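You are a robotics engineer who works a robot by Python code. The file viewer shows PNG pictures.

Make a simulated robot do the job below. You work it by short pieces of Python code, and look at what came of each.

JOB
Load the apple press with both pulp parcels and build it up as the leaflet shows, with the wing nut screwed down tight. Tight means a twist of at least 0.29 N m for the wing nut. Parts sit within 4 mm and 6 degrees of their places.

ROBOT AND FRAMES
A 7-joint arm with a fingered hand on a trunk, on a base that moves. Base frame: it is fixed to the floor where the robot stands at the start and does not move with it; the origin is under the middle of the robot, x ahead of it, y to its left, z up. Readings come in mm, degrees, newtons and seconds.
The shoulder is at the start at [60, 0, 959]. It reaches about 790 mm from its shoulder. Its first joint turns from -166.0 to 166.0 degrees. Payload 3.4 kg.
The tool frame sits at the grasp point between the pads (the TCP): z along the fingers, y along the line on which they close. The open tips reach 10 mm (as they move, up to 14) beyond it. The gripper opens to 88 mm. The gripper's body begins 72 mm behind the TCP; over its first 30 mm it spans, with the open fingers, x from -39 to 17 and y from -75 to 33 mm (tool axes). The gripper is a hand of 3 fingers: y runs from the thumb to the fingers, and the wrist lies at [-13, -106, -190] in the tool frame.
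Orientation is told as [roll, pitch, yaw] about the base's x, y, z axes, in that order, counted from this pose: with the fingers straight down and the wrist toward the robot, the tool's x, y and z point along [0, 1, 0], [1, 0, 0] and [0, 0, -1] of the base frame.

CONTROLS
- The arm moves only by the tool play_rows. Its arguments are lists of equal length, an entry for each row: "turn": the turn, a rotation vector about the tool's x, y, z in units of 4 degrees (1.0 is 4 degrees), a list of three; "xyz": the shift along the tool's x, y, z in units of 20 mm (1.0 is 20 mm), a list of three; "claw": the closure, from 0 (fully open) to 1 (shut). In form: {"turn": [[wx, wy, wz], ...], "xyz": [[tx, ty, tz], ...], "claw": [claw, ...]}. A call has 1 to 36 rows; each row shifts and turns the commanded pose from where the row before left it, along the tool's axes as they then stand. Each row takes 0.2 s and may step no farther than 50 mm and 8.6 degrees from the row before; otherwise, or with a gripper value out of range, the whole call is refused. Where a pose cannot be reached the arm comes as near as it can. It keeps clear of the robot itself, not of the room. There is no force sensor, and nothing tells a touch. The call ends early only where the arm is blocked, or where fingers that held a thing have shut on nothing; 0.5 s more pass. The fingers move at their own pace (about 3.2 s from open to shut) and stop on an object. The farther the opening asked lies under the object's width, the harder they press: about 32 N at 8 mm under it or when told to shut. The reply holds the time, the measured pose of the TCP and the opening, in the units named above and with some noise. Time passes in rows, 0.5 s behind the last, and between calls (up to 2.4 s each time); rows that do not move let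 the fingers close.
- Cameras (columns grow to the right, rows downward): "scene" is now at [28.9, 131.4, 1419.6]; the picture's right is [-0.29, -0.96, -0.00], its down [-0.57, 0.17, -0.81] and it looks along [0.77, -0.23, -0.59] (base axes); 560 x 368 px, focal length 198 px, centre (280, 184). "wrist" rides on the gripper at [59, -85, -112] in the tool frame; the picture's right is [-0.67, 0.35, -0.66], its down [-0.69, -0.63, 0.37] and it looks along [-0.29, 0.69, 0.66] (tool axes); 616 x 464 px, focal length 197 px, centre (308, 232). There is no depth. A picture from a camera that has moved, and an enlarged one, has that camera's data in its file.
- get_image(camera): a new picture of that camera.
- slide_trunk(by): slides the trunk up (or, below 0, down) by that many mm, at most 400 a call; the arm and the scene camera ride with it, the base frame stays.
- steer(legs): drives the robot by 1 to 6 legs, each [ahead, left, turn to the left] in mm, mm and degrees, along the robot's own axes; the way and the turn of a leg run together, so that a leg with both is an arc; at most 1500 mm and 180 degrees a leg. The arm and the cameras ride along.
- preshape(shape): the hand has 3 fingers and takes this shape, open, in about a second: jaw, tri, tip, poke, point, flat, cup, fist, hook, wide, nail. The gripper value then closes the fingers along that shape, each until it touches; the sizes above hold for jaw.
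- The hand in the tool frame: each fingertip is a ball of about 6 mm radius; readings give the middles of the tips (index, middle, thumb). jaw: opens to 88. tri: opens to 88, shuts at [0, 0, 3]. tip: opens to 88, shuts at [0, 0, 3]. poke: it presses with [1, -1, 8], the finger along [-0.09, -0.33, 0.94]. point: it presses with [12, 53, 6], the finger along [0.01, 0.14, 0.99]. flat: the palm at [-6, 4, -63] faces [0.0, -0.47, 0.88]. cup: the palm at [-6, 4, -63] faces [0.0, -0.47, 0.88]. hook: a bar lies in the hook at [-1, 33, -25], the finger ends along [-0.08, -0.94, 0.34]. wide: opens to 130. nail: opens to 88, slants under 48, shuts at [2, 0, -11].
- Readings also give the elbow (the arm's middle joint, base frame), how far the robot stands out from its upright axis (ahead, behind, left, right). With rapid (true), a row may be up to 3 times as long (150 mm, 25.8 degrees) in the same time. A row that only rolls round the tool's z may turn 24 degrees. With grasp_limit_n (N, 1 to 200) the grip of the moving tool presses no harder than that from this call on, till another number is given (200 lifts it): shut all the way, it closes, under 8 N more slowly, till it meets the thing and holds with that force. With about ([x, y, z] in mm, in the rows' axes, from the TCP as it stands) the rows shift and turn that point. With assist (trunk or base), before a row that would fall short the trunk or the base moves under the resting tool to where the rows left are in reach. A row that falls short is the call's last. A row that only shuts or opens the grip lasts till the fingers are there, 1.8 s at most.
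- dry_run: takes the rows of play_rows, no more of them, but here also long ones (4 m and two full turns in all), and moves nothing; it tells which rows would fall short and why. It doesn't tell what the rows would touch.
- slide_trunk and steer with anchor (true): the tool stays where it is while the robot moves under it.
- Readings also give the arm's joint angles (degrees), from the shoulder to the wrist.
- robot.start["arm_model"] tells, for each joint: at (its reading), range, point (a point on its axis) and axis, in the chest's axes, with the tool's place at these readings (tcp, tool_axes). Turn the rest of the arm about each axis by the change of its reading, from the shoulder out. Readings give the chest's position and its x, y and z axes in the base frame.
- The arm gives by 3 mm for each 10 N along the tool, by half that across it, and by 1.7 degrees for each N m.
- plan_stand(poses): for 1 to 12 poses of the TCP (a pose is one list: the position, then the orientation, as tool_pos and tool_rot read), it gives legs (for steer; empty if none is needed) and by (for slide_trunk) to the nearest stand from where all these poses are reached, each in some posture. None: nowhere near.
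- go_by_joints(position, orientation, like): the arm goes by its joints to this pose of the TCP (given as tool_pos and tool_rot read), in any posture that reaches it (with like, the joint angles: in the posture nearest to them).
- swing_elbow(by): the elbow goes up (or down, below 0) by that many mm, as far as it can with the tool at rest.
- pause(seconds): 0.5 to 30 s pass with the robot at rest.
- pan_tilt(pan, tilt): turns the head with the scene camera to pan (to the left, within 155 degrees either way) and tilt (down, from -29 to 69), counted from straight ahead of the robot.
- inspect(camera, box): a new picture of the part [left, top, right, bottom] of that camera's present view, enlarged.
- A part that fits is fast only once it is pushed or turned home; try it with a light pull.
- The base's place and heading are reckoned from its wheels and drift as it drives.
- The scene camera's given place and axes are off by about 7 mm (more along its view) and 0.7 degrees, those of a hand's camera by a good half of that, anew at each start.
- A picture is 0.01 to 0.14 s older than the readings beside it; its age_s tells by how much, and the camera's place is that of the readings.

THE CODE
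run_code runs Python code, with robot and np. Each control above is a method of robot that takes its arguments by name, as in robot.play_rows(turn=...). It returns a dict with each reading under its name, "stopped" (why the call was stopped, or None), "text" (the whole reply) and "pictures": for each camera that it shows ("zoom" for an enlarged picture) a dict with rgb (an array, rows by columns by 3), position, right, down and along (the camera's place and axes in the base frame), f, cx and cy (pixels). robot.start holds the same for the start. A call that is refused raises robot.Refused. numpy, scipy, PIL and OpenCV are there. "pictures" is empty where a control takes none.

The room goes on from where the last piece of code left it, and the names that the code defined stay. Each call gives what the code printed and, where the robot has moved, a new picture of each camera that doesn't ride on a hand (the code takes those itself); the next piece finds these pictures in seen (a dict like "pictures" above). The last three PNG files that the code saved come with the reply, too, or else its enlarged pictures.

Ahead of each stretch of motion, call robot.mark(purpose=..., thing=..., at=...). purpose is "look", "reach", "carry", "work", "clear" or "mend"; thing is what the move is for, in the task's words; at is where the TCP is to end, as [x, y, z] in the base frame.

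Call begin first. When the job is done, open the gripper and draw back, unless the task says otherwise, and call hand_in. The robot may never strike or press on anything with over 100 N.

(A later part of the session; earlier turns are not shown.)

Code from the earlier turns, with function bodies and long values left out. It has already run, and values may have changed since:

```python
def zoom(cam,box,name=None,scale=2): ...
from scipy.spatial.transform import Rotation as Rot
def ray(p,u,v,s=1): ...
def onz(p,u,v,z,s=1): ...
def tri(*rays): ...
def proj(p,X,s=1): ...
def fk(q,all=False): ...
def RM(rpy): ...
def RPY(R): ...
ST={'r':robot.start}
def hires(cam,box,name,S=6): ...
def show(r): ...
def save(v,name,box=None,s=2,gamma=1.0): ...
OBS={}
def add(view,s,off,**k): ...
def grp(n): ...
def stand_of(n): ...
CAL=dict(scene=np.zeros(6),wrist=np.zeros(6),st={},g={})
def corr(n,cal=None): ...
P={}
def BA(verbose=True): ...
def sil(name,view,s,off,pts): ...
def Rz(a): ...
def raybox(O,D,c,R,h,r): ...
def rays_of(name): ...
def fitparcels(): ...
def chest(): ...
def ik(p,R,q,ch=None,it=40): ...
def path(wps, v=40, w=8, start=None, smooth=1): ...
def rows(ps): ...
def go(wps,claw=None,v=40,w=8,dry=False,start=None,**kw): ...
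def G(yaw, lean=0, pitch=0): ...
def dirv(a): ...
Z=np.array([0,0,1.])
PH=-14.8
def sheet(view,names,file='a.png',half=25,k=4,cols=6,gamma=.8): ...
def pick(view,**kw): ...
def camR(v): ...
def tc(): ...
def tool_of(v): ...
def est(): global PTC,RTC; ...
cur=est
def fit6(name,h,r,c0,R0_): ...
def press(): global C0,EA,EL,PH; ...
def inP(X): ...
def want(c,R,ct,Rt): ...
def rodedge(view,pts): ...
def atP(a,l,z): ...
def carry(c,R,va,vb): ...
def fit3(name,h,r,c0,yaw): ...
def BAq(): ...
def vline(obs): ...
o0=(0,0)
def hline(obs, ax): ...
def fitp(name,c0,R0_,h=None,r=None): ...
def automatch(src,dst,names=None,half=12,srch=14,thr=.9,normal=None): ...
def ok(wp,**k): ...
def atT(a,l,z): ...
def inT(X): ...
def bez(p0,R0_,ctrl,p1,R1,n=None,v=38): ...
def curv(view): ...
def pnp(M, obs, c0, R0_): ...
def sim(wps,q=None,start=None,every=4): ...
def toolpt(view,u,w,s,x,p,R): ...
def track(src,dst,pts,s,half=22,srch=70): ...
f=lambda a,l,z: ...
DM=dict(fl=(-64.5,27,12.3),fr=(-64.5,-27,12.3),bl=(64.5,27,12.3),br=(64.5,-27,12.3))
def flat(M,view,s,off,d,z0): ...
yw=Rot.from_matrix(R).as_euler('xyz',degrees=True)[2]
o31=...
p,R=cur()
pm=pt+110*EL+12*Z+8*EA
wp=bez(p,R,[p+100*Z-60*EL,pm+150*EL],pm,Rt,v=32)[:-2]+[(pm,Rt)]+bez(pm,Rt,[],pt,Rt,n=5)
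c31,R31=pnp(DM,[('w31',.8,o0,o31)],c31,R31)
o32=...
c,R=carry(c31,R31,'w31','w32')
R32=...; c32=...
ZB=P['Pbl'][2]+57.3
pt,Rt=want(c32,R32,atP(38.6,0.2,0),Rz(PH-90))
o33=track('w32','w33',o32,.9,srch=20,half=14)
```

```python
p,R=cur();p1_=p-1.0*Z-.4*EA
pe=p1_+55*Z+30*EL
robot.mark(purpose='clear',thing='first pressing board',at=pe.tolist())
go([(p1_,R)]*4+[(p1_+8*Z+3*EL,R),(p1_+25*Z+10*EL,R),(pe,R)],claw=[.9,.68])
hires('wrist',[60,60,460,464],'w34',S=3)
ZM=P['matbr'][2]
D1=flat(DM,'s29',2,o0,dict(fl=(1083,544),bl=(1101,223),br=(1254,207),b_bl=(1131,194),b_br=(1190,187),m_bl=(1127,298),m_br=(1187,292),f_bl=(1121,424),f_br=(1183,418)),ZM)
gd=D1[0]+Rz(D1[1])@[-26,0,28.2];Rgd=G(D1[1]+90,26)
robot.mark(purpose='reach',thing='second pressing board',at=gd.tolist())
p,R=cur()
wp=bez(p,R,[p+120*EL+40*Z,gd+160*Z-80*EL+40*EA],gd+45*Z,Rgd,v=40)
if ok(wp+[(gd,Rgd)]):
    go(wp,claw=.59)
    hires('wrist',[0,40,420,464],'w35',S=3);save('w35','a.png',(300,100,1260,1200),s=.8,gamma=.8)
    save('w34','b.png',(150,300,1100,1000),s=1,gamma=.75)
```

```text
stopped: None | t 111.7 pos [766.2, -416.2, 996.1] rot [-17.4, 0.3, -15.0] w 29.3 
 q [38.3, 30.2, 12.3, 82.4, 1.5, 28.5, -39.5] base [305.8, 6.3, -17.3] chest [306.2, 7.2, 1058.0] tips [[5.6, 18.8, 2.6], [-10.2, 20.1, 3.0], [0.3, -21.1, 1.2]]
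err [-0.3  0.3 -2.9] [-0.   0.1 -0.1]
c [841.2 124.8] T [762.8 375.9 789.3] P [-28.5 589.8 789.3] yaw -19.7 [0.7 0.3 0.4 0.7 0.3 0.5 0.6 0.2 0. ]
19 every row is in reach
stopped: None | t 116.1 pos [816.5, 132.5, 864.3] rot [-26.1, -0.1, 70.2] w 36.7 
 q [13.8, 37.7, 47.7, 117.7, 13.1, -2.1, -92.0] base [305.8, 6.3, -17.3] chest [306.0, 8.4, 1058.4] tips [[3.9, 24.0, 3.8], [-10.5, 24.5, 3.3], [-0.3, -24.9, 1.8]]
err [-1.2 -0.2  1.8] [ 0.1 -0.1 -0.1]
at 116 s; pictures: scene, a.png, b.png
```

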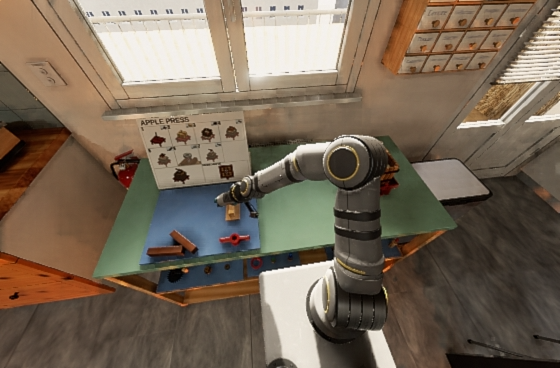

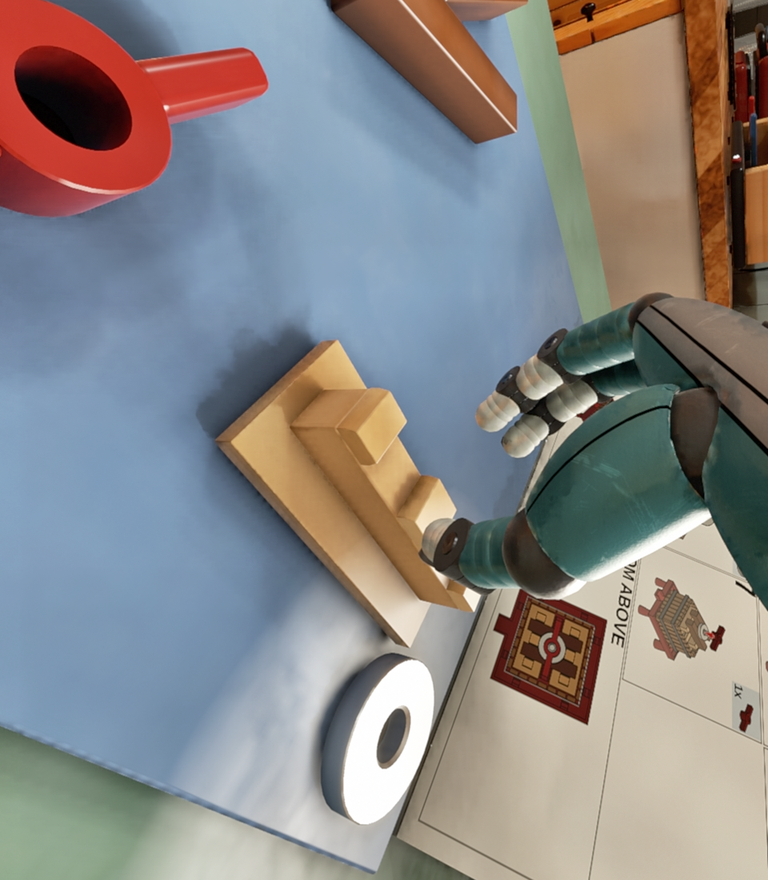

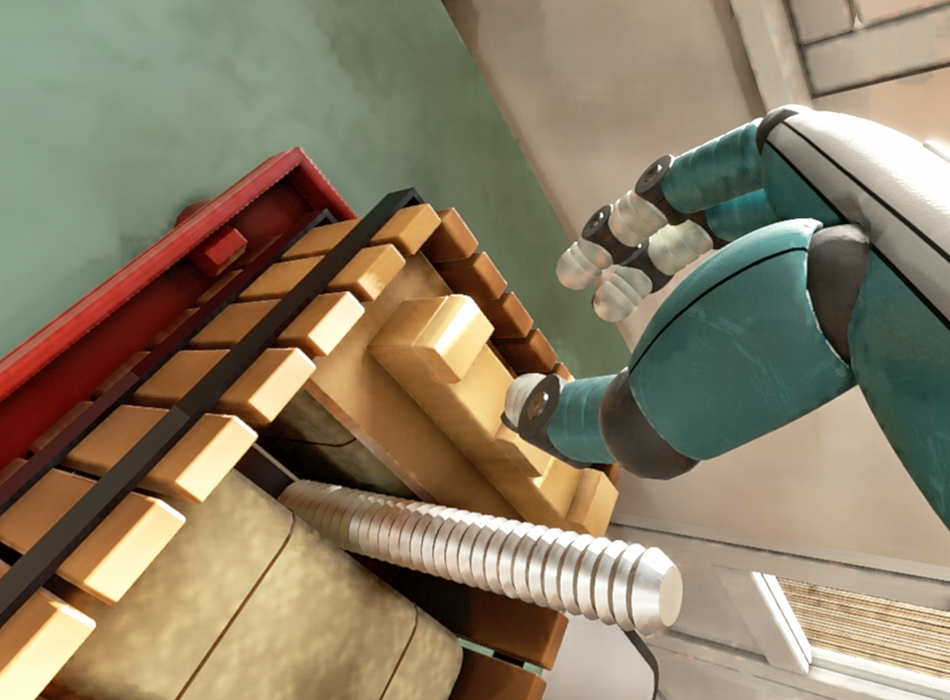

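```python
of=(300,100)
add('w35',.8,of,washer=(394,738),Ac=(552,648),Atr=(588,726),Atl=(607,620),Abr=(490,676),LAbr=(418,821),L7br=(622,679),matbr=(378,874));automatch('w32','w34',thr=.85);BAq()
flat(DM,'w34',1,(150,300),dict(f_fl=(469,297),f_bl=(495,328),f_br=(460,380),f_fr=(433,347),m_br=(541,474),b_bl=(618,490)),P['Pbl'][2]+57.3)
c,R=pnp(DM,[('w35',.8,of,dict(fl=(337,340),fr=(229,440),fr0=(215,441),br=(410,648),f_fl=(386,389),f_bl=(408,421),f_br=(376,463),f_fr=(354,430))),('s29',2,o0,dict(fl=(1083,544),bl=(1101,223),br=(1254,207),b_bl=(1131,194),b_br=(1190,187),m_bl=(1127,298),m_br=(1187,292),f_bl=(1121,424),f_br=(1183,418)))],D1[0],Rz(D1[1]))
yw=Rot.from_matrix(R).as_euler('xyz',degrees=True)[2]
gd=c+Rz(yw)@[-26,0,27.5];Rgd=G(yw+90,26)
go([(gd+20*Z,Rgd,13),(gd,Rgd,10)],start=curv('w35'))
go([(gd,Rgd)]*4,claw=.9,start=(gd,Rgd),grasp_limit_n=16)
robot.mark(purpose='carry',thing='second pressing board',at=atP(-38,26,941).tolist())
go([(gd+5*Z,Rgd),(gd+18*Z-2*EL,Rgd),(gd+45*Z-8*EL,Rgd)],start=(gd,Rgd))
hires('wrist',[130,130,430,400],'w36',S=4);save('w36','a.png',s=.8,gamma=.9)
```

```text
w34 6 matched, mean shift [1.4 0. ]
cost 278.0 866 {0: array([-1.7 ,  1.52,  0.14]), 3: array([ 0.06,  0.31, -0.04])} ["w12 1.26 [('Pfl', 3.0)]", "w19 1.74 [('LTR', 3.2), ('Atl', 4.4)]", "w35 1.75 [('Abr', 3.6)]", "w7 1.7 [('LBof', 3.9)]", "w9 1.82 [('L7br', 3.6)]"]
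press [ 716.  -452.3    0. ] -15.02 top [ 716.3 -452.7 1013.6] rim 855.1
c [ 753.5 -462.6] T [ 858.9 -210.1  912.4] P [ 39.   -0.2 912.4] yaw -104.7 [0.1 1.1 0.3 0.4 0.3 0.5]
c [840.4 124.9 790.6] inP [-29.5 589.8 790.6] rpy [  0.2  -0.2 -19.8] res [0.6 1.  1.1 0.3 1.3 0.6 0.3 0.9 0.2 0.3 0.5 0.6 0.3 0.6 0.8 0.5 0.5]
stopped: None | t 117.5 pos [817.9, 132.8, 817.8] rot [-26.1, -0.1, 70.3] w 36.7 
 q [11.6, 46.9, 44.7, 115.7, 9.3, -7.8, -93.8] base [305.8, 6.3, -17.3] chest [306.0, 8.4, 1058.4] tips [[3.9, 24.0, 3.8], [-10.5, 24.5, 3.3], [-0.3, -24.9, 1.8]]
err [ 2.3 -0.4 -0.6] [ 0.  -0.1  0. ]
stopped: None | t 119.0 pos [817.5, 132.6, 818.2] rot [-26.1, -0.1, 70.2] w 17.5 
 q [11.7, 46.8, 44.7, 115.8, 9.3, -7.7, -93.8] base [305.8, 6.3, -17.3] chest [306.1, 8.4, 1058.4] tips [[4.4, 13.5, 2.5], [-8.9, 14.0, 3.4], [0.2, -12.7, 2.3]]
err [ 1.9 -0.6 -0.1] [ 0.  -0.1 -0. ]
stopped: None | t 120.3 pos [817.4, 122.7, 863.8] rot [-26.1, -0.1, 70.2] w 17.4 
 q [16.3, 38.2, 48.8, 117.9, 10.6, -1.5, -91.0] base [305.8, 6.3, -17.3] chest [306.1, 8.3, 1058.4] tips [[4.4, 13.5, 2.5], [-8.9, 14.0, 3.4], [0.2, -12.7, 2.3]]
err [ 2.9 -2.2  0.4] [ 0.  -0.1  0. ]
at 120 s; pictures: scene, a.png
```

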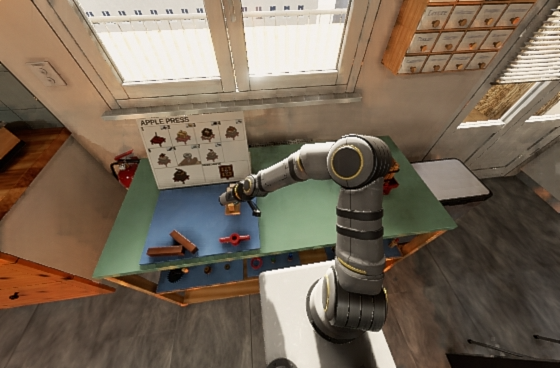

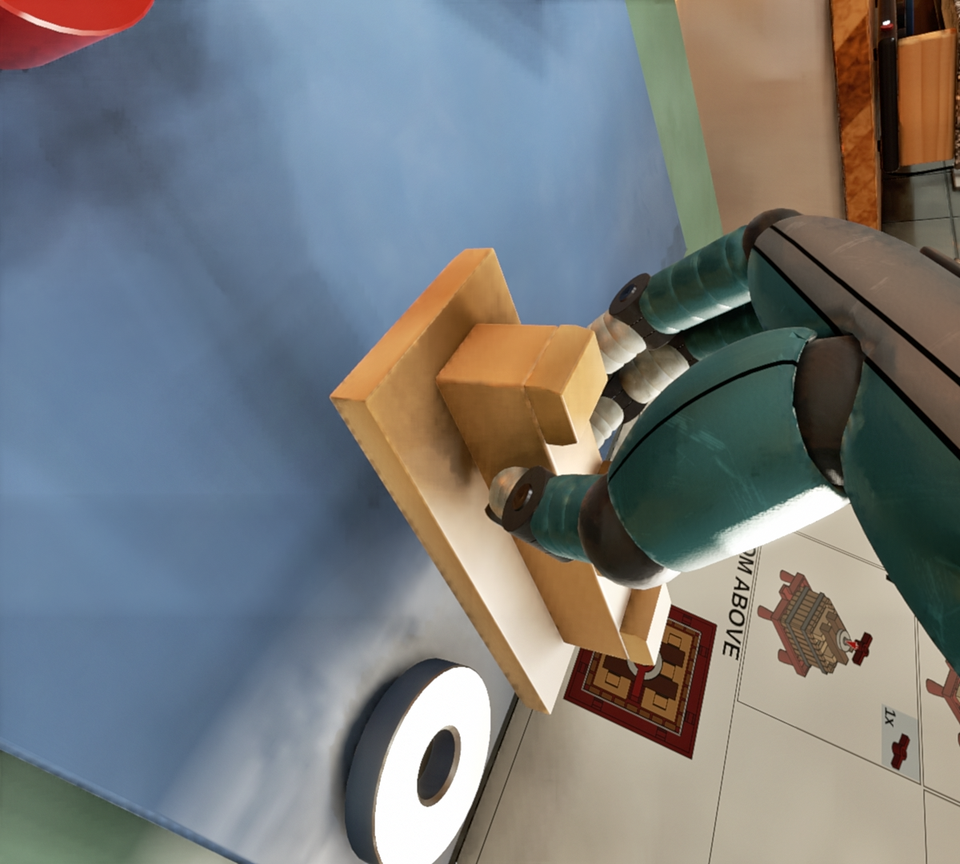

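```python
o36=dict(fl=(494,248),fl0=(466,248),fr=(366,399),fr0=(329,397),br=(551,716),br0=(527,706),f_fl=(594,331),f_bl=(608,377),f_br=(579,442),f_fr=(561,393),b_br=(654,666),b_bl=(672,603),b_fr=(645,638))
c36,R36=pnp(DM,[('w36',.8,o0,o36)],c+45*Z,Rz(yw));p,R=cur();print('TCP',R36.T@(p-c36),[R36.T@(p+R@t-c36) for t in ST['r']['fingertips']])
pt,Rt=want(c36,R36,atP(-43,4,952),Rz(PH-90));print(inP(pt),RPY(Rt))
pm=pt+120*EL+12*Z-6*EA
wp=bez(p,R,[p+100*Z-60*EL,pm+150*EL+10*EA],pm,Rt,v=32)[:-2]+[(pm,Rt)]+bez(pm,Rt,[],pt,Rt,n=6)
if ok(wp):
    go(wp)
    hires('wrist',[60,60,460,464],'w37',S=3);save('w37','a.png',(0,200,1100,1150),s=.9,gamma=.75)
    hires('scene',[325,120,418,205],'s37');save('s37','b.png',s=1.5,gamma=.8)
```

```text
c [838.4 117.  833.9] inP [-29.3 581.6 833.9] rpy [  0.3   3.2 -21. ] res [0.6 1.  0.3 0.3 0.4 1.7 0.2 0.  0.4 0.2 0.5 0.1 1. ]
TCP [-24.3  -1.3  28.3] [array([-27.2,  12.1,  23.9]), array([-15.2,  12.9,  29.6]), array([-23.1, -14. ,  26.3])]
[-44.3  28.3 980.3] [-29.3   0.3 -13.8]
22 every row is in reach
stopped: None | t 126.2 pos [681.5, -411.4, 980.0] rot [-29.4, 0.2, -13.8] w 17.5 
 q [164.0, -26.1, 121.4, 108.9, 72.9, 23.6, -105.3] base [305.8, 6.3, -17.3] chest [305.8, 7.9, 1058.2] tips [[4.4, 13.5, 2.5], [-8.9, 14.0, 3.4], [0.2, -12.7, 2.3]]
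err [-0.3  2.2  0. ] [-0.1 -0.1 -0. ]
at 126 s; pictures: scene, a.png, b.png
```

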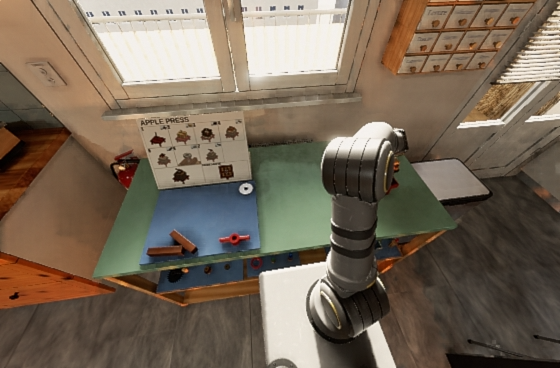

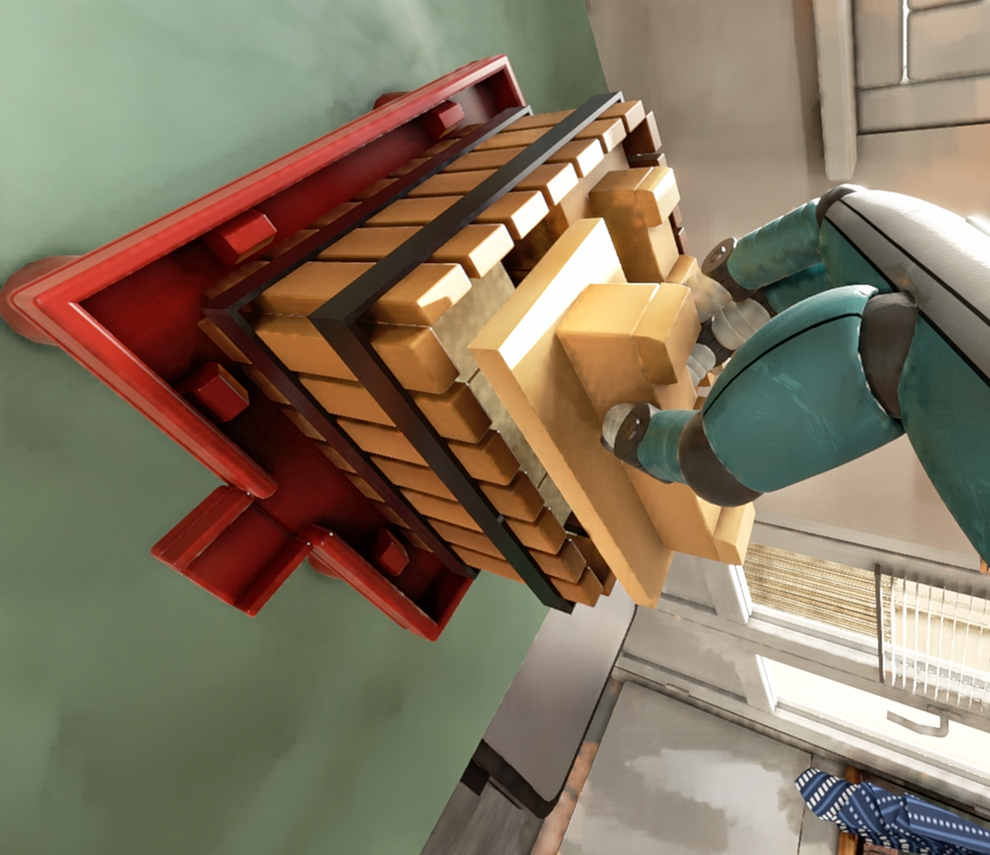

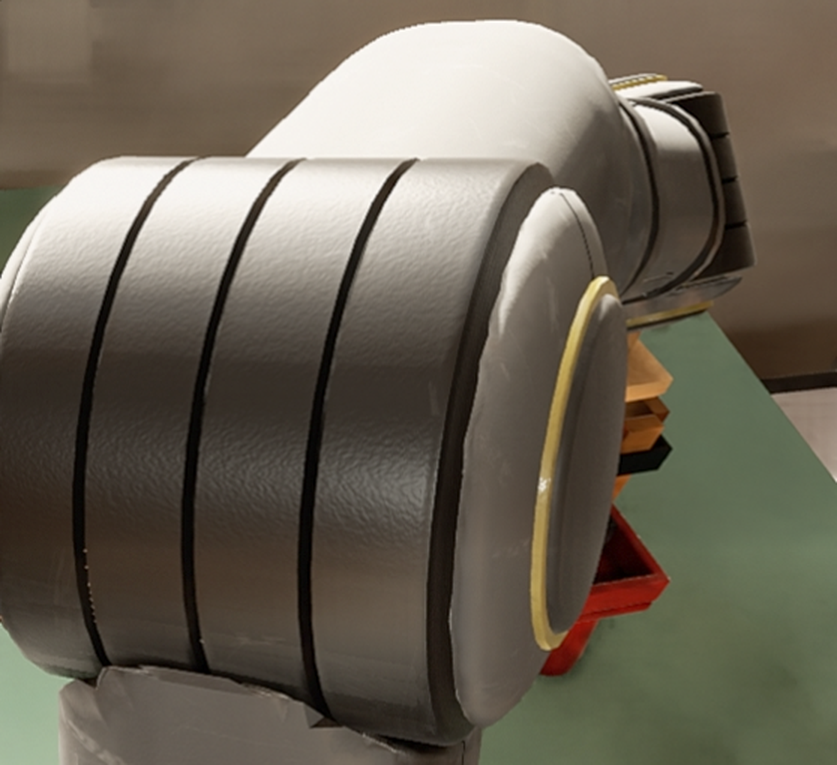

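```python
of=(0,200)
add('w37',.9,of,Pbl=(506,54),NHbl=(622,92),NHfl=(339,320),NHfr=(572,615),NBlb=(640,101),NBfr=(594,606),Pfr=(435,642),LFob=(264,214),LFib=(278,233),LBib=(465,116),FLil=(222,377),FLir=(250,404))
BAq();print(CAL['g']['w37'])
o37=dict(fl=(604,218),fl0=(580,218),fr=(498,349),fr0=(467,346),br=(656,608),br0=(635,603),f_fl=(689,287),f_bl=(701,326),f_br=(678,382),f_fr=(662,342),b_br=(742,566),b_bl=(756,515))
c37,R37=pnp(DM,[('w37',.9,of,o37),('s37',1.5,o0,dict(br=(673,378),br0=(660,396)))],*carry(c36,R36,'w36','w37'));c,R=carry(c36,R36,'w36','w37');print(inP(c),Rot.from_matrix(R).as_euler('xyz',degrees=True))
print([inP(P[n]) for n in['NBfl','NBfr','NBlf','NBlb']])
pt,Rt=want(c37,R37,atP(-37.9,0.0,0),Rz(PH-90))
wp=[(pt+946*Z,Rt,4),(pt+941*Z,Rt,5)]
if ok(wp+[(pt+911*Z,Rt,8)]):
    go(wp)
    hires('wrist',[60,60,460,464],'w38',S=3);automatch('w37','w38',thr=.85);BAq()
    o38=track('w37','w38',{n:(u,w+180) for n,(u,w) in o37.items()},.9,srch=10,half=14)
    c38,R38=carry(c37,R37,'w37','w38');print(inP(c38),Rot.from_matrix(R38).as_euler('xyz',degrees=True))
```

```text
cost 291.6 888 {0: array([-1.74,  1.57,  0.14]), 3: array([ 0.01,  0.31, -0.05])} ["w19 1.74 [('LTR', 3.2), ('Atl', 4.4)]", "w35 1.76 [('Abr', 3.6)]", "w7 1.68 [('LBof', 3.9)]", "w9 1.82 [('L7br', 3.6)]"]
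press [ 715.9 -452.4    0. ] -15.03 top [ 716.2 -452.8 1013.6] rim 855.2
[ 0.3 -0.9  0.2  0.   0.  -0. ]
c [ 674.2 -435.6  953. ] inP [-44.6   5.4 953. ] rpy [  -0.3    0.  -104.3] res [0.5 0.9 0.1 0.4 0.3 1.6 0.3 0.2 0.4 0.4 0.5 0.4 0.3 0.5]
[-44.9   5.3 953. ] [   0.1   -0.  -105.1]
[array([-74.3,  72.1, 940.9]), array([-74.5, -65.4, 939.3]), array([-64.6,  73.3, 934.5]), array([ 68.1,  76.7, 939.3])]
8 every row is in reach
stopped: None | t 127.5 pos [684.5, -419.8, 968.8] rot [-29.3, -0.2, -14.6] w 17.5 
 q [164.4, -30.9, 120.5, 107.6, 81.0, 25.2, -109.7] base [305.8, 6.3, -17.3] chest [305.7, 7.4, 1057.9] tips [[4.4, 13.5, 2.5], [-8.9, 14.0, 3.4], [0.2, -12.7, 2.3]]
err [-0.9 -1.5  0.8] [-0.  -0.1 -0. ]
w38 12 matched, mean shift [2.3 2.9]
cost 301.7 912 {0: array([-1.76,  1.53,  0.14]), 3: array([-0.02,  0.24, -0.05])} ["w19 1.74 [('LTR', 3.2), ('Atl', 4.4)]", "w35 1.76 [('Abr', 3.6)]", "w7 1.67 [('LBof', 3.9)]", "w9 1.82 [('L7br', 3.6)]"]
press [ 715.9 -452.4    0. ] -15.02 top [ 716.2 -452.9 1013.7] rim 855.3
[('fl', 0, 0, 0.95), ('fl0', 10, -1, 0.82), ('fr', 0, 0, 0.99), ('fr0', -1, 1, 0.66), ('br', 1, -3, 0.83), ('br0', 4, 2, 0.57), ('f_fl', 9, 5, 0.52), ('f_bl', 0, 0, 0.99), ('f_br', 0, 0, 0.99), ('f_fr', 0, 0, 0.99), ('b_br', 4, 1, 0.81), ('b_bl', 1, -1, 0.83)]
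[-38.   -0.8 941.4] [   0.1   -0.  -105. ]
at 128 s; pictures: scene, 606_zoom.png, 607_zoom.png, 608_zoom.png
```

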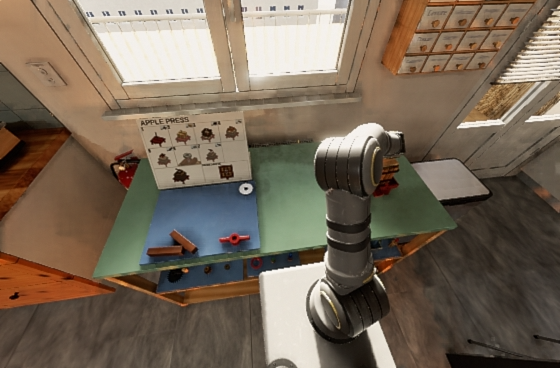

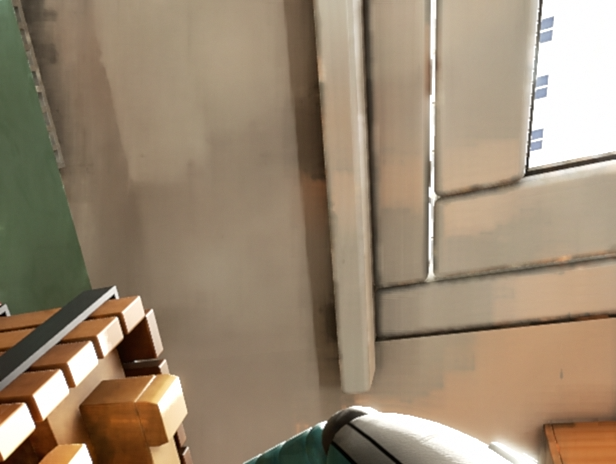

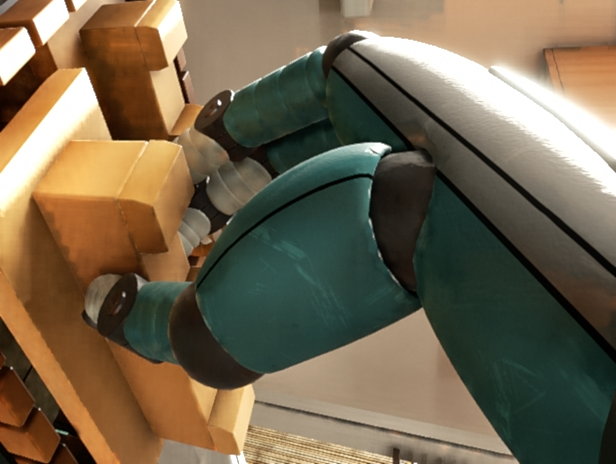

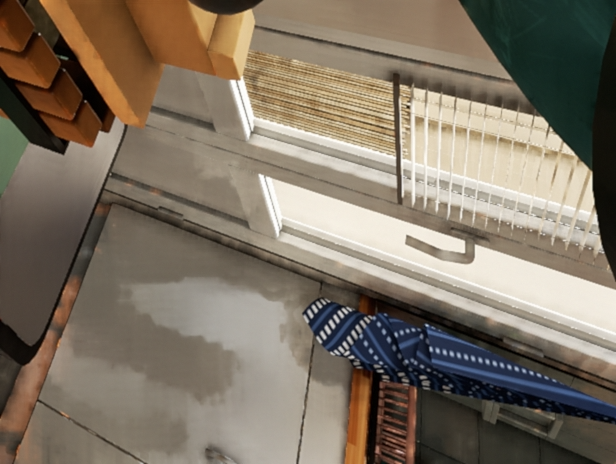

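```python
for k in [k for k in OBS if k[1] in('NBfl','NBlf')]: OBS.pop(k)
ZB=P['Pbl'][2]+57.3
pt,Rt=want(c38,R38,atP(-37.7,0.2,0),Rz(PH-90))
go([(pt+932*Z,Rt,5),(pt+919*Z,Rt,7),(pt+(ZB-1.8)*Z,Rt,4)])
hires('wrist',[60,60,460,464],'w39',S=3);automatch('w38','w39',thr=.85);BAq()
o39=track('w38','w39',{n:(u,w+180) for n,(u,w) in o37.items() if '_' in n},.9,srch=10,half=14)
c39,R39=carry(c37,R37,'w37','w39');print(inP(c39),Rot.from_matrix(R39).as_euler('xyz',degrees=True))
save('w39','a.png',(200,200,1100,1000),s=.9,gamma=.75)
```

```text
stopped: None | t 129.3 pos [685.9, -416.5, 939.3] rot [-29.4, -0.4, -14.6] w 17.6 
 q [160.0, -41.5, 113.7, 109.1, 98.1, 31.6, -118.5] base [305.8, 6.2, -17.3] chest [305.5, 7.9, 1057.4] tips [[4.4, 13.5, 2.5], [-10.0, 14.5, 1.8], [0.2, -12.7, 2.3]]
err [1.3 1.8 1. ] [-0.2 -0.2 -0. ]
w39 9 matched, mean shift [ 1.4 -1.4]
cost 308.7 924 {0: array([-1.75,  1.46,  0.14]), 3: array([-0.01,  0.17, -0.04])} ["w19 1.74 [('LTR', 3.2), ('Atl', 4.4)]", "w35 1.75 [('Abr', 3.6)]", "w38 1.22 [('FLil', 3.0)]", "w7 1.67 [('LBof', 3.8)]", "w9 1.81 [('L7br', 3.6)]"]
press [ 715.9 -452.5    0. ] -15.0 top [ 716.2 -452.9 1013.8] rim 855.3
[('f_fl', 2, -1, 0.67), ('f_bl', 2, 1, 0.84), ('f_br', 3, 0, 0.95), ('f_fr', 3, -1, 0.97), ('b_br', 10, 2, 0.63), ('b_bl', 3, 0, 0.91)]
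[-37.3   1.  912.3] [   0.3   -0.2 -105.1]
at 129 s; pictures: scene, a.png
```

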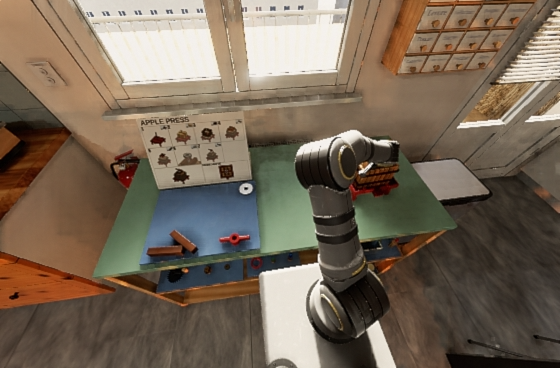

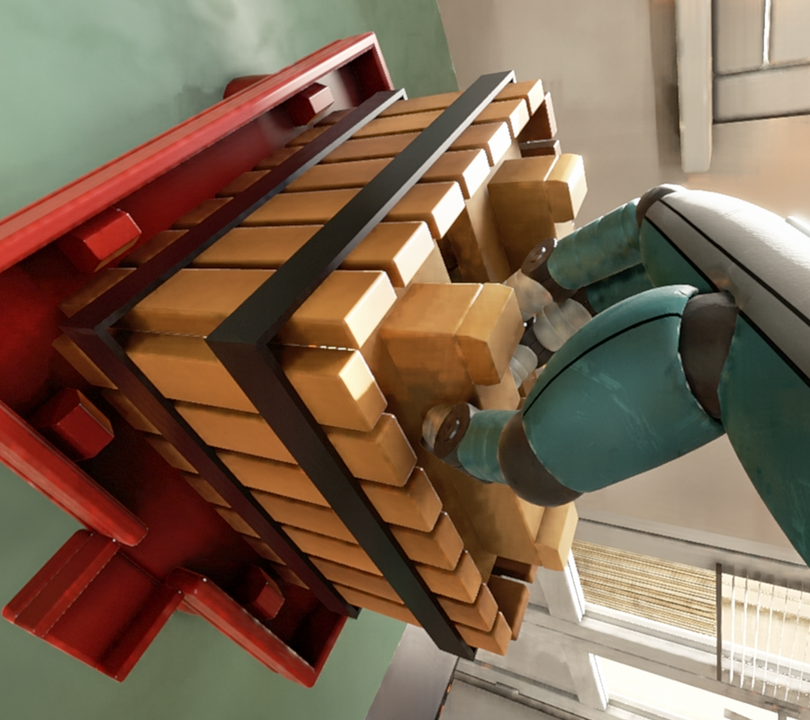

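```python
p,R=cur();p1_=p-.6*EL
pe=p1_+55*Z+35*EL
robot.mark(purpose='clear',thing='second pressing board',at=pe.tolist())
go([(p1_,R)]*3+[(p1_+8*Z+3*EL,R),(p1_+25*Z+12*EL,R),(pe,R)],claw=[.7])
hires('wrist',[60,60,460,464],'w40',S=3);automatch('w37','w40',thr=.85);BAq();save('w40','a.png',(200,300,1100,1000),s=1,gamma=.75)
ZM=P['matbr'][2];zk=P['k1fl'][2];print(ZM,zk)
KM=dict(fl=(-58.5,11.8,28),fr=(-58.5,-11.8,28),bl=(58.5,11.8,28),br=(58.5,-11.8,28))
for n in list(KM): KM[n+'0']=KM[n][:2]+(0.3,)
K1=flat(KM,'s29',2,o0,dict(bl=(133,948),br=(159,873),fr=(569,847),fl=(554,925)),zk-28)
K2=flat(KM,'s29',2,o0,dict(bl=(408,712),br=(470,654),fr=(730,855),fl=(671,919)),zk-28)
v=corr('s29');print(np.linalg.norm(onz(v,408,712,zk,2)-onz(v,470,654,zk,2)),np.linalg.norm(onz(v,133,948,zk,2)-onz(v,159,873,zk,2)))
print(tri(ray(v,730,855,2),ray(corr('w30'),698,202,.8)),tri(ray(v,470,654,2),ray(corr('w30'),796,272,.8)))
```

```text
stopped: None | t 131.6 pos [694.1, -385.2, 990.8] rot [-29.4, -0.2, -14.6] w 26.9 
 q [144.4, -38.7, 99.5, 111.5, 84.6, 33.5, -103.4] base [305.8, 6.3, -17.3] chest [304.7, 8.1, 1056.7] tips [[5.0, 18.6, 3.5], [-10.8, 19.2, 2.7], [0.0, -18.7, 2.2]]
err [-0.9 -0.5 -4. ] [0.1 0.2 0. ]
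w40 7 matched, mean shift [-0.1 -1.3]
cost 311.0 938 {0: array([-1.74,  1.47,  0.14]), 3: array([-0.01,  0.17, -0.04])} ["w19 1.73 [('LTR', 3.2), ('Atl', 4.4)]", "w35 1.75 [('Abr', 3.6)]", "w38 1.2 [('FLil', 3.0)]", "w7 1.67 [('LBof', 3.8)]", "w9 1.81 [('L7br', 3.6)]"]
press [ 716.  -452.5    0. ] -15.0 top [ 716.2 -452.9 1013.8] rim 855.3
789.994568399754 819.9005735887874
c [762.  392.1] T [605.7 606.3 791.9] P [-174.1  827.7  791.9] yaw 66.9 [1.  0.9 0.8 0.7]
c [770.5 331.7] T [632.2 551.3 791.9] P [-150.3  771.5  791.9] yaw 30.3 [0.9 1.  1.2 1. ]
22.64651284029762 21.670634166784104
(array([727.2, 293.3, 818.5]), [0.0, 0.0]) (array([825.7, 351.2, 819.3]), [0.6, 0.6])
at 132 s; pictures: scene, a.png
```

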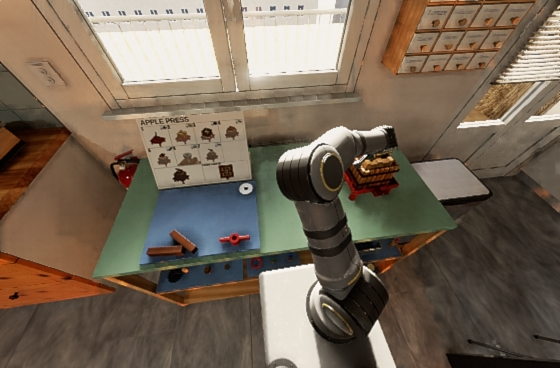

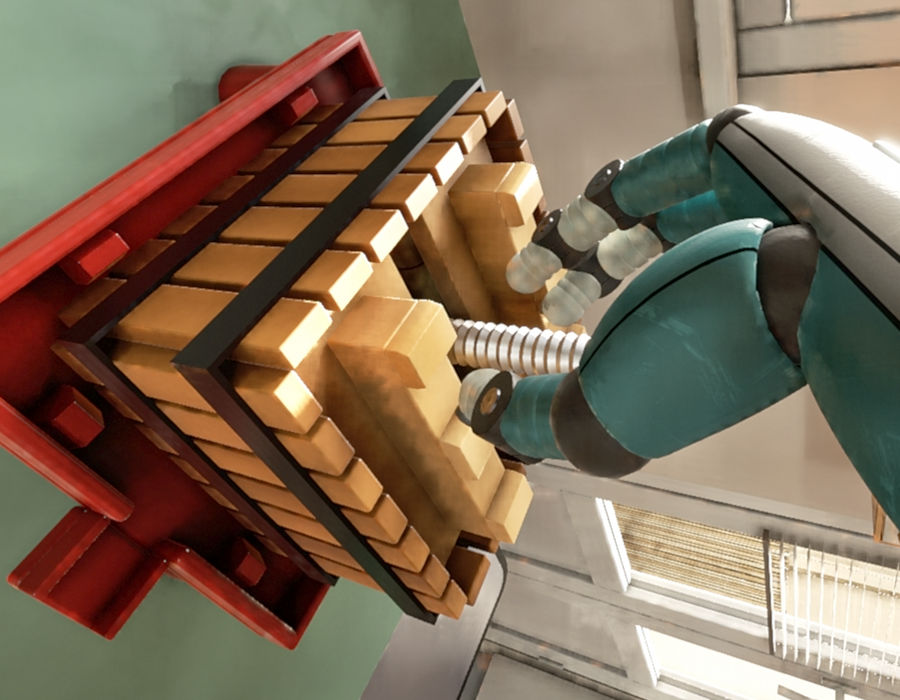

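```python
gk=K1[0]+Rz(K1[1])@[-23.5,1.5,19];Rgk=G(K1[1]-90,-8,-14)
robot.mark(purpose='reach',thing='first block',at=gk.tolist())
p,R=cur()
wp=bez(p,R,[atT(950,80,1010),atT(780,480,980)],gk+40*Z,Rgk,v=42)
if ok(wp+[(gk,Rgk)]):
    go(wp,claw=.63)
    hires('wrist',[60,60,460,464],'w41',S=3);save('w41','a.png',(100,200,1100,1100),s=.9,gamma=.8)
    hires('scene',[325,120,418,205],'s41');save('s41','b.png',s=2,gamma=.8)
    hires('scene',[130,205,223,266],'s41h');save('s41h','c.png',s=1.5,gamma=.8)
```

```text
24 would fall short: row 19 (row 19: the arm would meet the robot's body; short by 34.0 mm and 2.0 degrees; another posture of the arm reaches the last pose; with assist the robot looks for a place from which the rows are in reach)
at 132 s; pictures: scene
```

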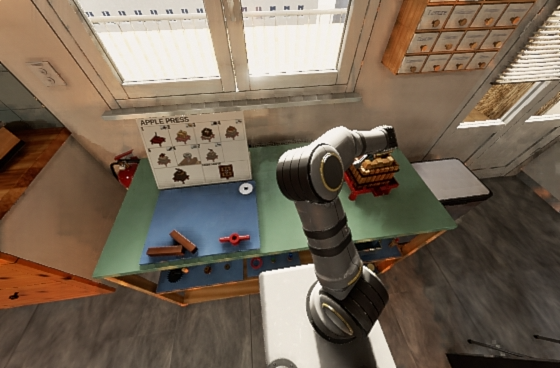

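```python
def fkw(q):
    c,A=chest();p,R,pts=fk(q,True);return A@p+c,A@R,pts@A.T+c
qa=sim(wp[:7],every=3)
qb,e=ik(gk+95*Z,Rgk,[-72,35,-10,90,-55,70,85]);print(qb,e)
for k in np.linspace(0,1,9):
    p_,R_,pts=fkw(qa+(qb-qa)*k);print(inT(p_).round(),RPY(R_).round(),'elbow',inT(pts[3]).round())
for ctrl in ([atT(800,80,1010),atT(720,400,1000)],[atT(860,80,1060),atT(760,450,1060)],[atT(800,60,1080),atT(700,450,1050)]):
    w2=bez(p,R,ctrl,gk+40*Z,Rgk,v=42);ok(w2+[(gk,Rgk)])
```

```text
0 [ 779. -154.  991.] [ 144.  -39.  100.  111.   85.   34. -103.] 0
3 [818. -83. 995.] [135. -43.  98. 109.  80.  33. -86.] 0
6 [847.  35. 995.] [119. -50.  94. 107.  75.  34. -62.] 0
7 [850.  75. 994.] [113. -52.  92. 107.  74.  35. -55.] 0
[-83.1  43.1  -8.2  85.  -58.9  53.8 122.6] 0.013840195497498748
[850.  75. 994.] [-19.  -5. -16.] elbow [ 461.  277. 1215.]
[ 829.  205. 1098.] [ -8. -13. -12.] elbow [ 378.  265. 1259.]
[ 783.  283. 1169.] [  7. -14. -12.] elbow [ 328.  215. 1292.]
[ 750.  324. 1193.] [ 19.  -9. -15.] elbow [ 324.  157. 1312.]
[ 737.  361. 1170.] [ 26.   1. -17.] elbow [ 359.  122. 1319.]
[ 727.  410. 1107.] [ 24.  11. -21.] elbow [ 408.  128. 1311.]
[ 701.  466. 1024.] [ 16.  13. -27.] elbow [ 440.  175. 1292.]
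[660. 522. 949.] [  8.   4. -29.] elbow [ 431.  242. 1262.]
[602. 583. 906.] [  8. -14. -23.] elbow [ 377.  302. 1224.]
22 would fall short: row 13, 14, 15, 16, 17, 18, 19, 20, 21, 22 (row 13: the arm would meet the robot's body; short by 38.0 mm and 2.0 degrees; another posture of the arm reaches the last pose; with assist the robot looks for a place from which the rows are in reach)
24 would fall short: row 16, 17, 18, 19, 20, 21, 22, 23, 24 (row 16: the arm would meet the robot's body; short by 7.0 mm and 0.0 degrees; another posture of the arm reaches the last pose; with assist the robot looks for a place from which the rows are in reach)
23 would fall short: row 13, 14, 15, 16, 17, 18, 19, 20, 21, 22, 23 (row 13: the arm would meet the robot's body; short by 9.0 mm and 0.0 degrees; another posture of the arm reaches the last pose; with assist the robot looks for a place from which the rows are in reach)
at 132 s; pictures: scene
```

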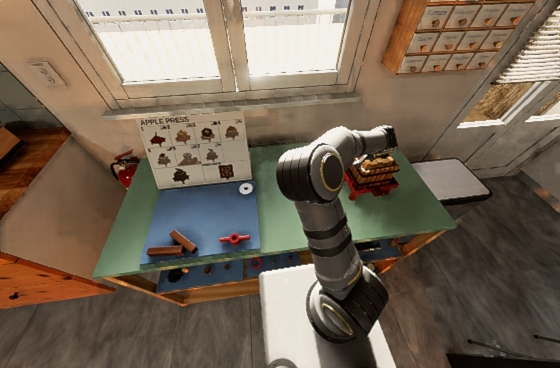

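```python
p,R=cur()
go([(atT(788,-120,1000),R),(atT(795,-80,1010),G(-15,25)),(atT(795,-35,1022),G(-16,20,-2))],claw=.63,v=49)
if ST['r']['stopped'] is None:
    r=show(robot.go_by_joints(position=(gk+85*Z).tolist(),orientation=RPY(Rgk).tolist(),like=qb.tolist()))
    hires('wrist',[60,60,460,464],'w41',S=3);save('w41','a.png',(100,200,1100,1200),s=.9,gamma=.8)
    hires('scene',[325,120,418,205],'s41');save('s41','b.png',s=2,gamma=.8)
```

```text
stopped: None | t 133.4 pos [746.8, -276.6, 1023.0] rot [-19.8, -1.7, -16.0] w 30.0 
 q [120.3, -42.3, 85.1, 113.2, 73.0, 40.6, -74.2] base [305.8, 6.2, -17.3] chest [304.8, 8.2, 1057.0] tips [[4.6, 22.2, 4.5], [-10.6, 22.2, 4.2], [-1.1, -22.9, 3.3]]
err [ 0.2 -0.5  0.3] [ 0.2  0.2 -0.1]
stopped: None | t 138.7 pos [751.1, 372.5, 896.4] rot [7.8, -14.0, -23.3] w 30.0 
 q [-82.7, 44.4, -7.6, 84.9, -59.6, 53.6, 123.9] base [305.8, 6.2, -17.3] chest [304.5, 8.3, 1058.5] tips [[4.6, 22.2, 4.5], [-10.6, 22.2, 4.2], [-1.1, -22.9, 3.3]]
at 139 s; pictures: scene, a.png, b.png
```

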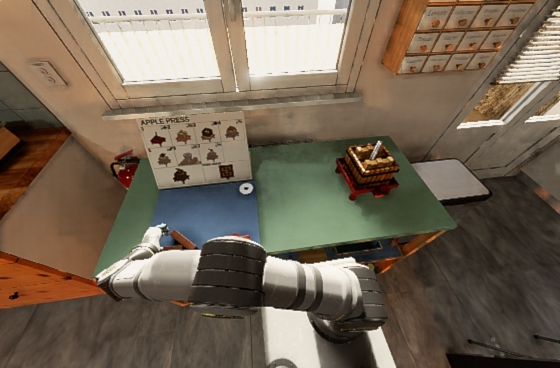

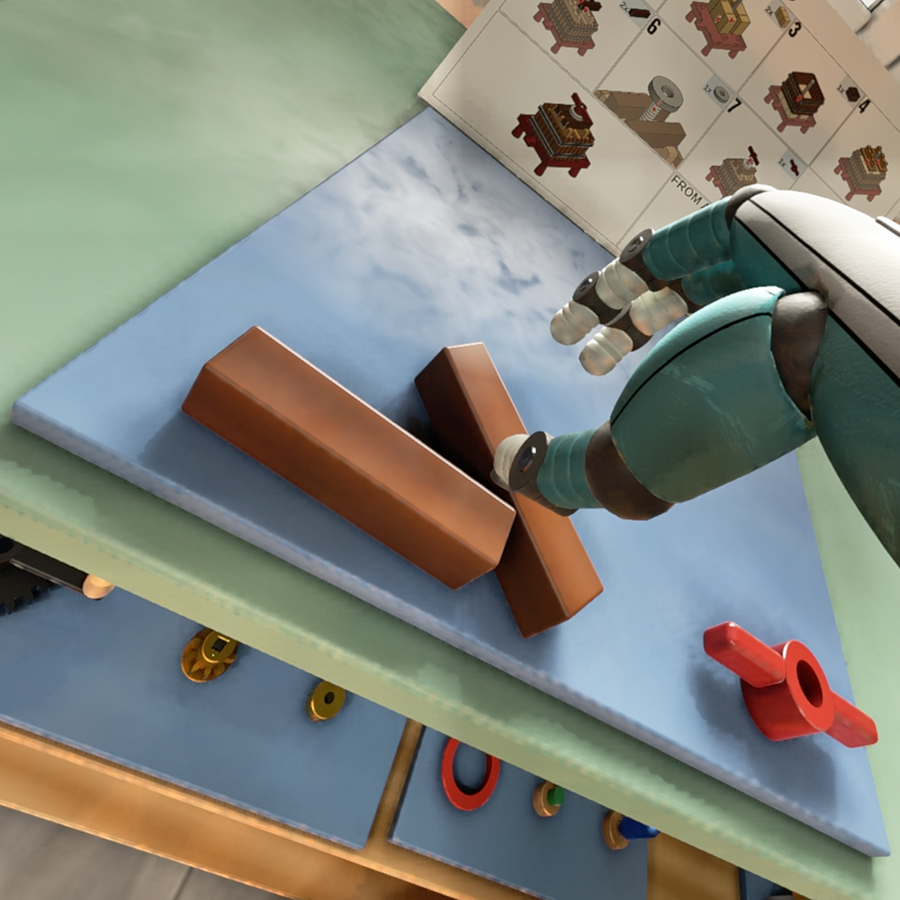

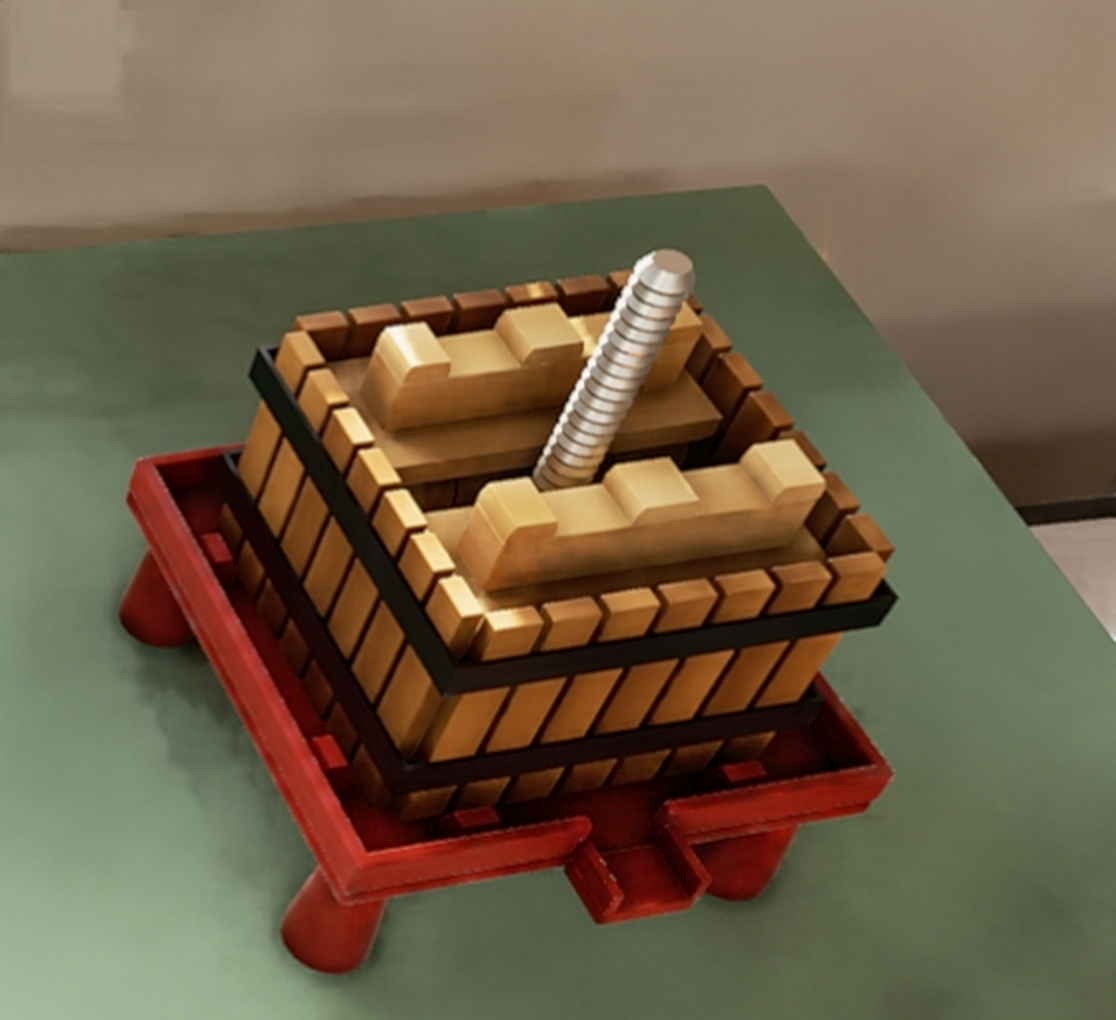

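```python
of=(100,200)
automatch('s32','s41');automatch('s9','s41',['Pfr'],thr=.85);add('s41',2,o0,NHfr=(898,597),NBfr=(887,568))
add('w41',.9,of,matfl=(13,400),matfr=(890,856),nut2=(810,683),K1bl=(206,363),K1br=(257,324),K1fr=(515,510),K1fl=(496,567),K2br=(484,342),K2bl=(447,347),K2fr=(604,590),K2fl=(568,618))
add('s29',2,o0,K1bl=(133,948),K1br=(159,873),K1fr=(569,847),K1fl=(554,925),K2bl=(408,712),K2br=(470,654),K2fr=(730,855),K2fl=(671,919));BAq();ZB=P['Pbl'][2]+57.3
cN,RN=pnp(DM,[('s41',2,o0,dict(f_fl=(488,483),f_bl=(529,477),f_br=(557,521),m_fl=(616,464),m_bl=(667,457),m_br=(698,498),m_fr=(645,507),b_fl=(754,445),b_bl=(792,439),b_br=(825,480),b_fr=(786,487))),('w40',1,(200,300),dict(f_fl=(441,304),f_br=(426,387),b_br=(512,543),b_bl=(534,490),m_br=(477,477)))],atP(-38,0,ZB),Rz(PH-90))
cF,RF=pnp(DM,[('s41',2,o0,dict(f_fl=(386,327),f_bl=(425,322),f_br=(451,361),m_fl=(508,310),m_bl=(556,303),m_br=(584,342),m_fr=(534,349),br=(723,419))),('w34',1,(150,300),dict(f_fl=(469,297),f_bl=(495,328),f_br=(460,380),f_fr=(433,347),m_br=(541,474),b_bl=(618,490)))],atP(38,0,ZB),Rz(PH-90))
for k in('K1','K2'):
    c=sum(P[k+n] for n in('bl','br','fr','fl'))/4;d=(P[k+'bl']+P[k+'br']-P[k+'fl']-P[k+'fr'])/2;e=(P[k+'bl']-P[k+'br']+P[k+'fl']-P[k+'fr'])/2
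    globals()[k]=(c-28*Z,np.degrees(np.arctan2(d[1],d[0])));print(k,globals()[k],np.linalg.norm(d),np.linalg.norm(e))
for u,w in [(179,409),(455,591)]:
    o,d=ray(corr('w41'),u/.9+100,w/.9+200);o=Rz(K1[1]).T@(o-K1[0]);d=Rz(K1[1]).T@d;print(o+d*(11.8-o[1])/d[1])
```

```text
s41 9 matched, mean shift [-0.9 -0.2]
s41 1 matched, mean shift [-0.1 -0.3]
cost 334.1 976 {0: array([-1.69,  1.6 ,  0.14]), 3: array([ 0.12,  0.25, -0.05])} ["w16 1.19 [('matfl', 3.1)]", "w19 1.73 [('LTR', 3.2), ('Atl', 4.3)]", "w35 1.74 [('Abr', 3.6)]", "w38 1.32 [('FLil', 3.0)]", "w7 1.71 [('LBof', 4.0)]", "w9 1.8 [('L7br', 3.5)]"]
press [ 715.8 -452.7    0. ] -15.03 top [ 716.1 -453.1 1013.8] rim 855.4
c [ 680.1 -444.4  911.7] inP [-36.6  -1.2 911.7] rpy [   0.3   -0.2 -105.8] res [0.2 0.5 0.4 0.2 0.1 0.5 0.4 0.3 0.1 0.2 0.3 0.7 0.3 0.7 1.3 0.1]
c [ 753.9 -464.6  912. ] inP [ 39.8  -1.7 912. ] rpy [   0.5   -0.2 -105.2] res [0.5 0.6 0.6 0.3 0.5 0.6 0.2 0.8 0.8 0.2 0.5 0.9 0.4 1.1]
K1 (array([762.5, 392. , 792.9]), np.float64(67.0074842792954)) 116.15274575093922 21.858414485525767
K2 (array([770.3, 331.4, 793.3]), np.float64(30.151282705407016)) 115.07130760448783 22.30380039640054
[58.4 11.8  0.4]
[-58.2  11.8  -0.6]
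at 139 s; pictures: none, as the robot has not moved
```

```python
KM=dict(fl=(-58.2,11.4,28),fr=(-58.2,-11.4,28),bl=(58.2,11.4,28),br=(58.2,-11.4,28))
for n in list(KM): KM[n+'0']=KM[n][:2]+(0.3,)
gk=K1[0]+Rz(K1[1])@[-24,2.0,18];Rgk=G(K1[1]-90,-8,-14)
go([(gk+65*Z,Rgk),(gk+28*Z,Rgk,20),(gk,Rgk,10)],start=curv('w41'))
go([(gk,Rgk)]*4,claw=.87,start=(gk,Rgk),grasp_limit_n=14)
robot.mark(purpose='carry',thing='first block',at=atP(-24,24,967).tolist())
u=Rz(K1[1])[:,1]
go([(gk+5*Z+1*u,Rgk),(gk+18*Z+3*u,Rgk),(gk+45*Z+3*u,Rgk)],start=(gk,Rgk))
hires('wrist',[110,110,410,380],'w42',S=4);save('w42','a.png',s=.8,gamma=.8)
```

```text
stopped: None | t 140.4 pos [750.8, 371.8, 809.1] rot [8.2, -14.0, -22.8] w 30.0 
 q [-84.2, 56.4, -9.7, 82.4, -63.4, 48.0, 134.3] base [305.8, 6.3, -17.3] chest [304.5, 8.4, 1058.5] tips [[4.6, 22.2, 4.5], [-10.6, 22.2, 4.2], [-1.1, -22.9, 3.3]]
err [-0.7  0.8 -1.2] [ 0.2 -0.1  0.2]
stopped: None | t 142.3 pos [751.1, 371.5, 809.2] rot [8.2, -14.0, -22.8] w 19.6 
 q [-84.2, 56.4, -9.7, 82.5, -63.5, 47.9, 134.3] base [305.8, 6.3, -17.3] chest [304.6, 8.3, 1058.5] tips [[5.1, 16.5, 3.3], [-9.3, 15.6, 3.4], [-0.6, -15.9, 2.2]]
err [-0.4  0.5 -1.1] [ 0.2 -0.1  0.2]
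stopped: None | t 143.5 pos [749.7, 372.7, 854.3] rot [8.2, -13.9, -22.8] w 19.6 
 q [-84.0, 49.4, -9.0, 85.0, -61.7, 50.3, 129.5] base [305.8, 6.3, -17.3] chest [304.6, 8.3, 1058.5] tips [[5.1, 16.5, 3.3], [-9.3, 15.6, 3.4], [-0.6, -15.9, 2.2]]
err [ 0.2  0.8 -0.8] [ 0.2 -0.   0.2]
at 143 s; pictures: scene, a.png
```

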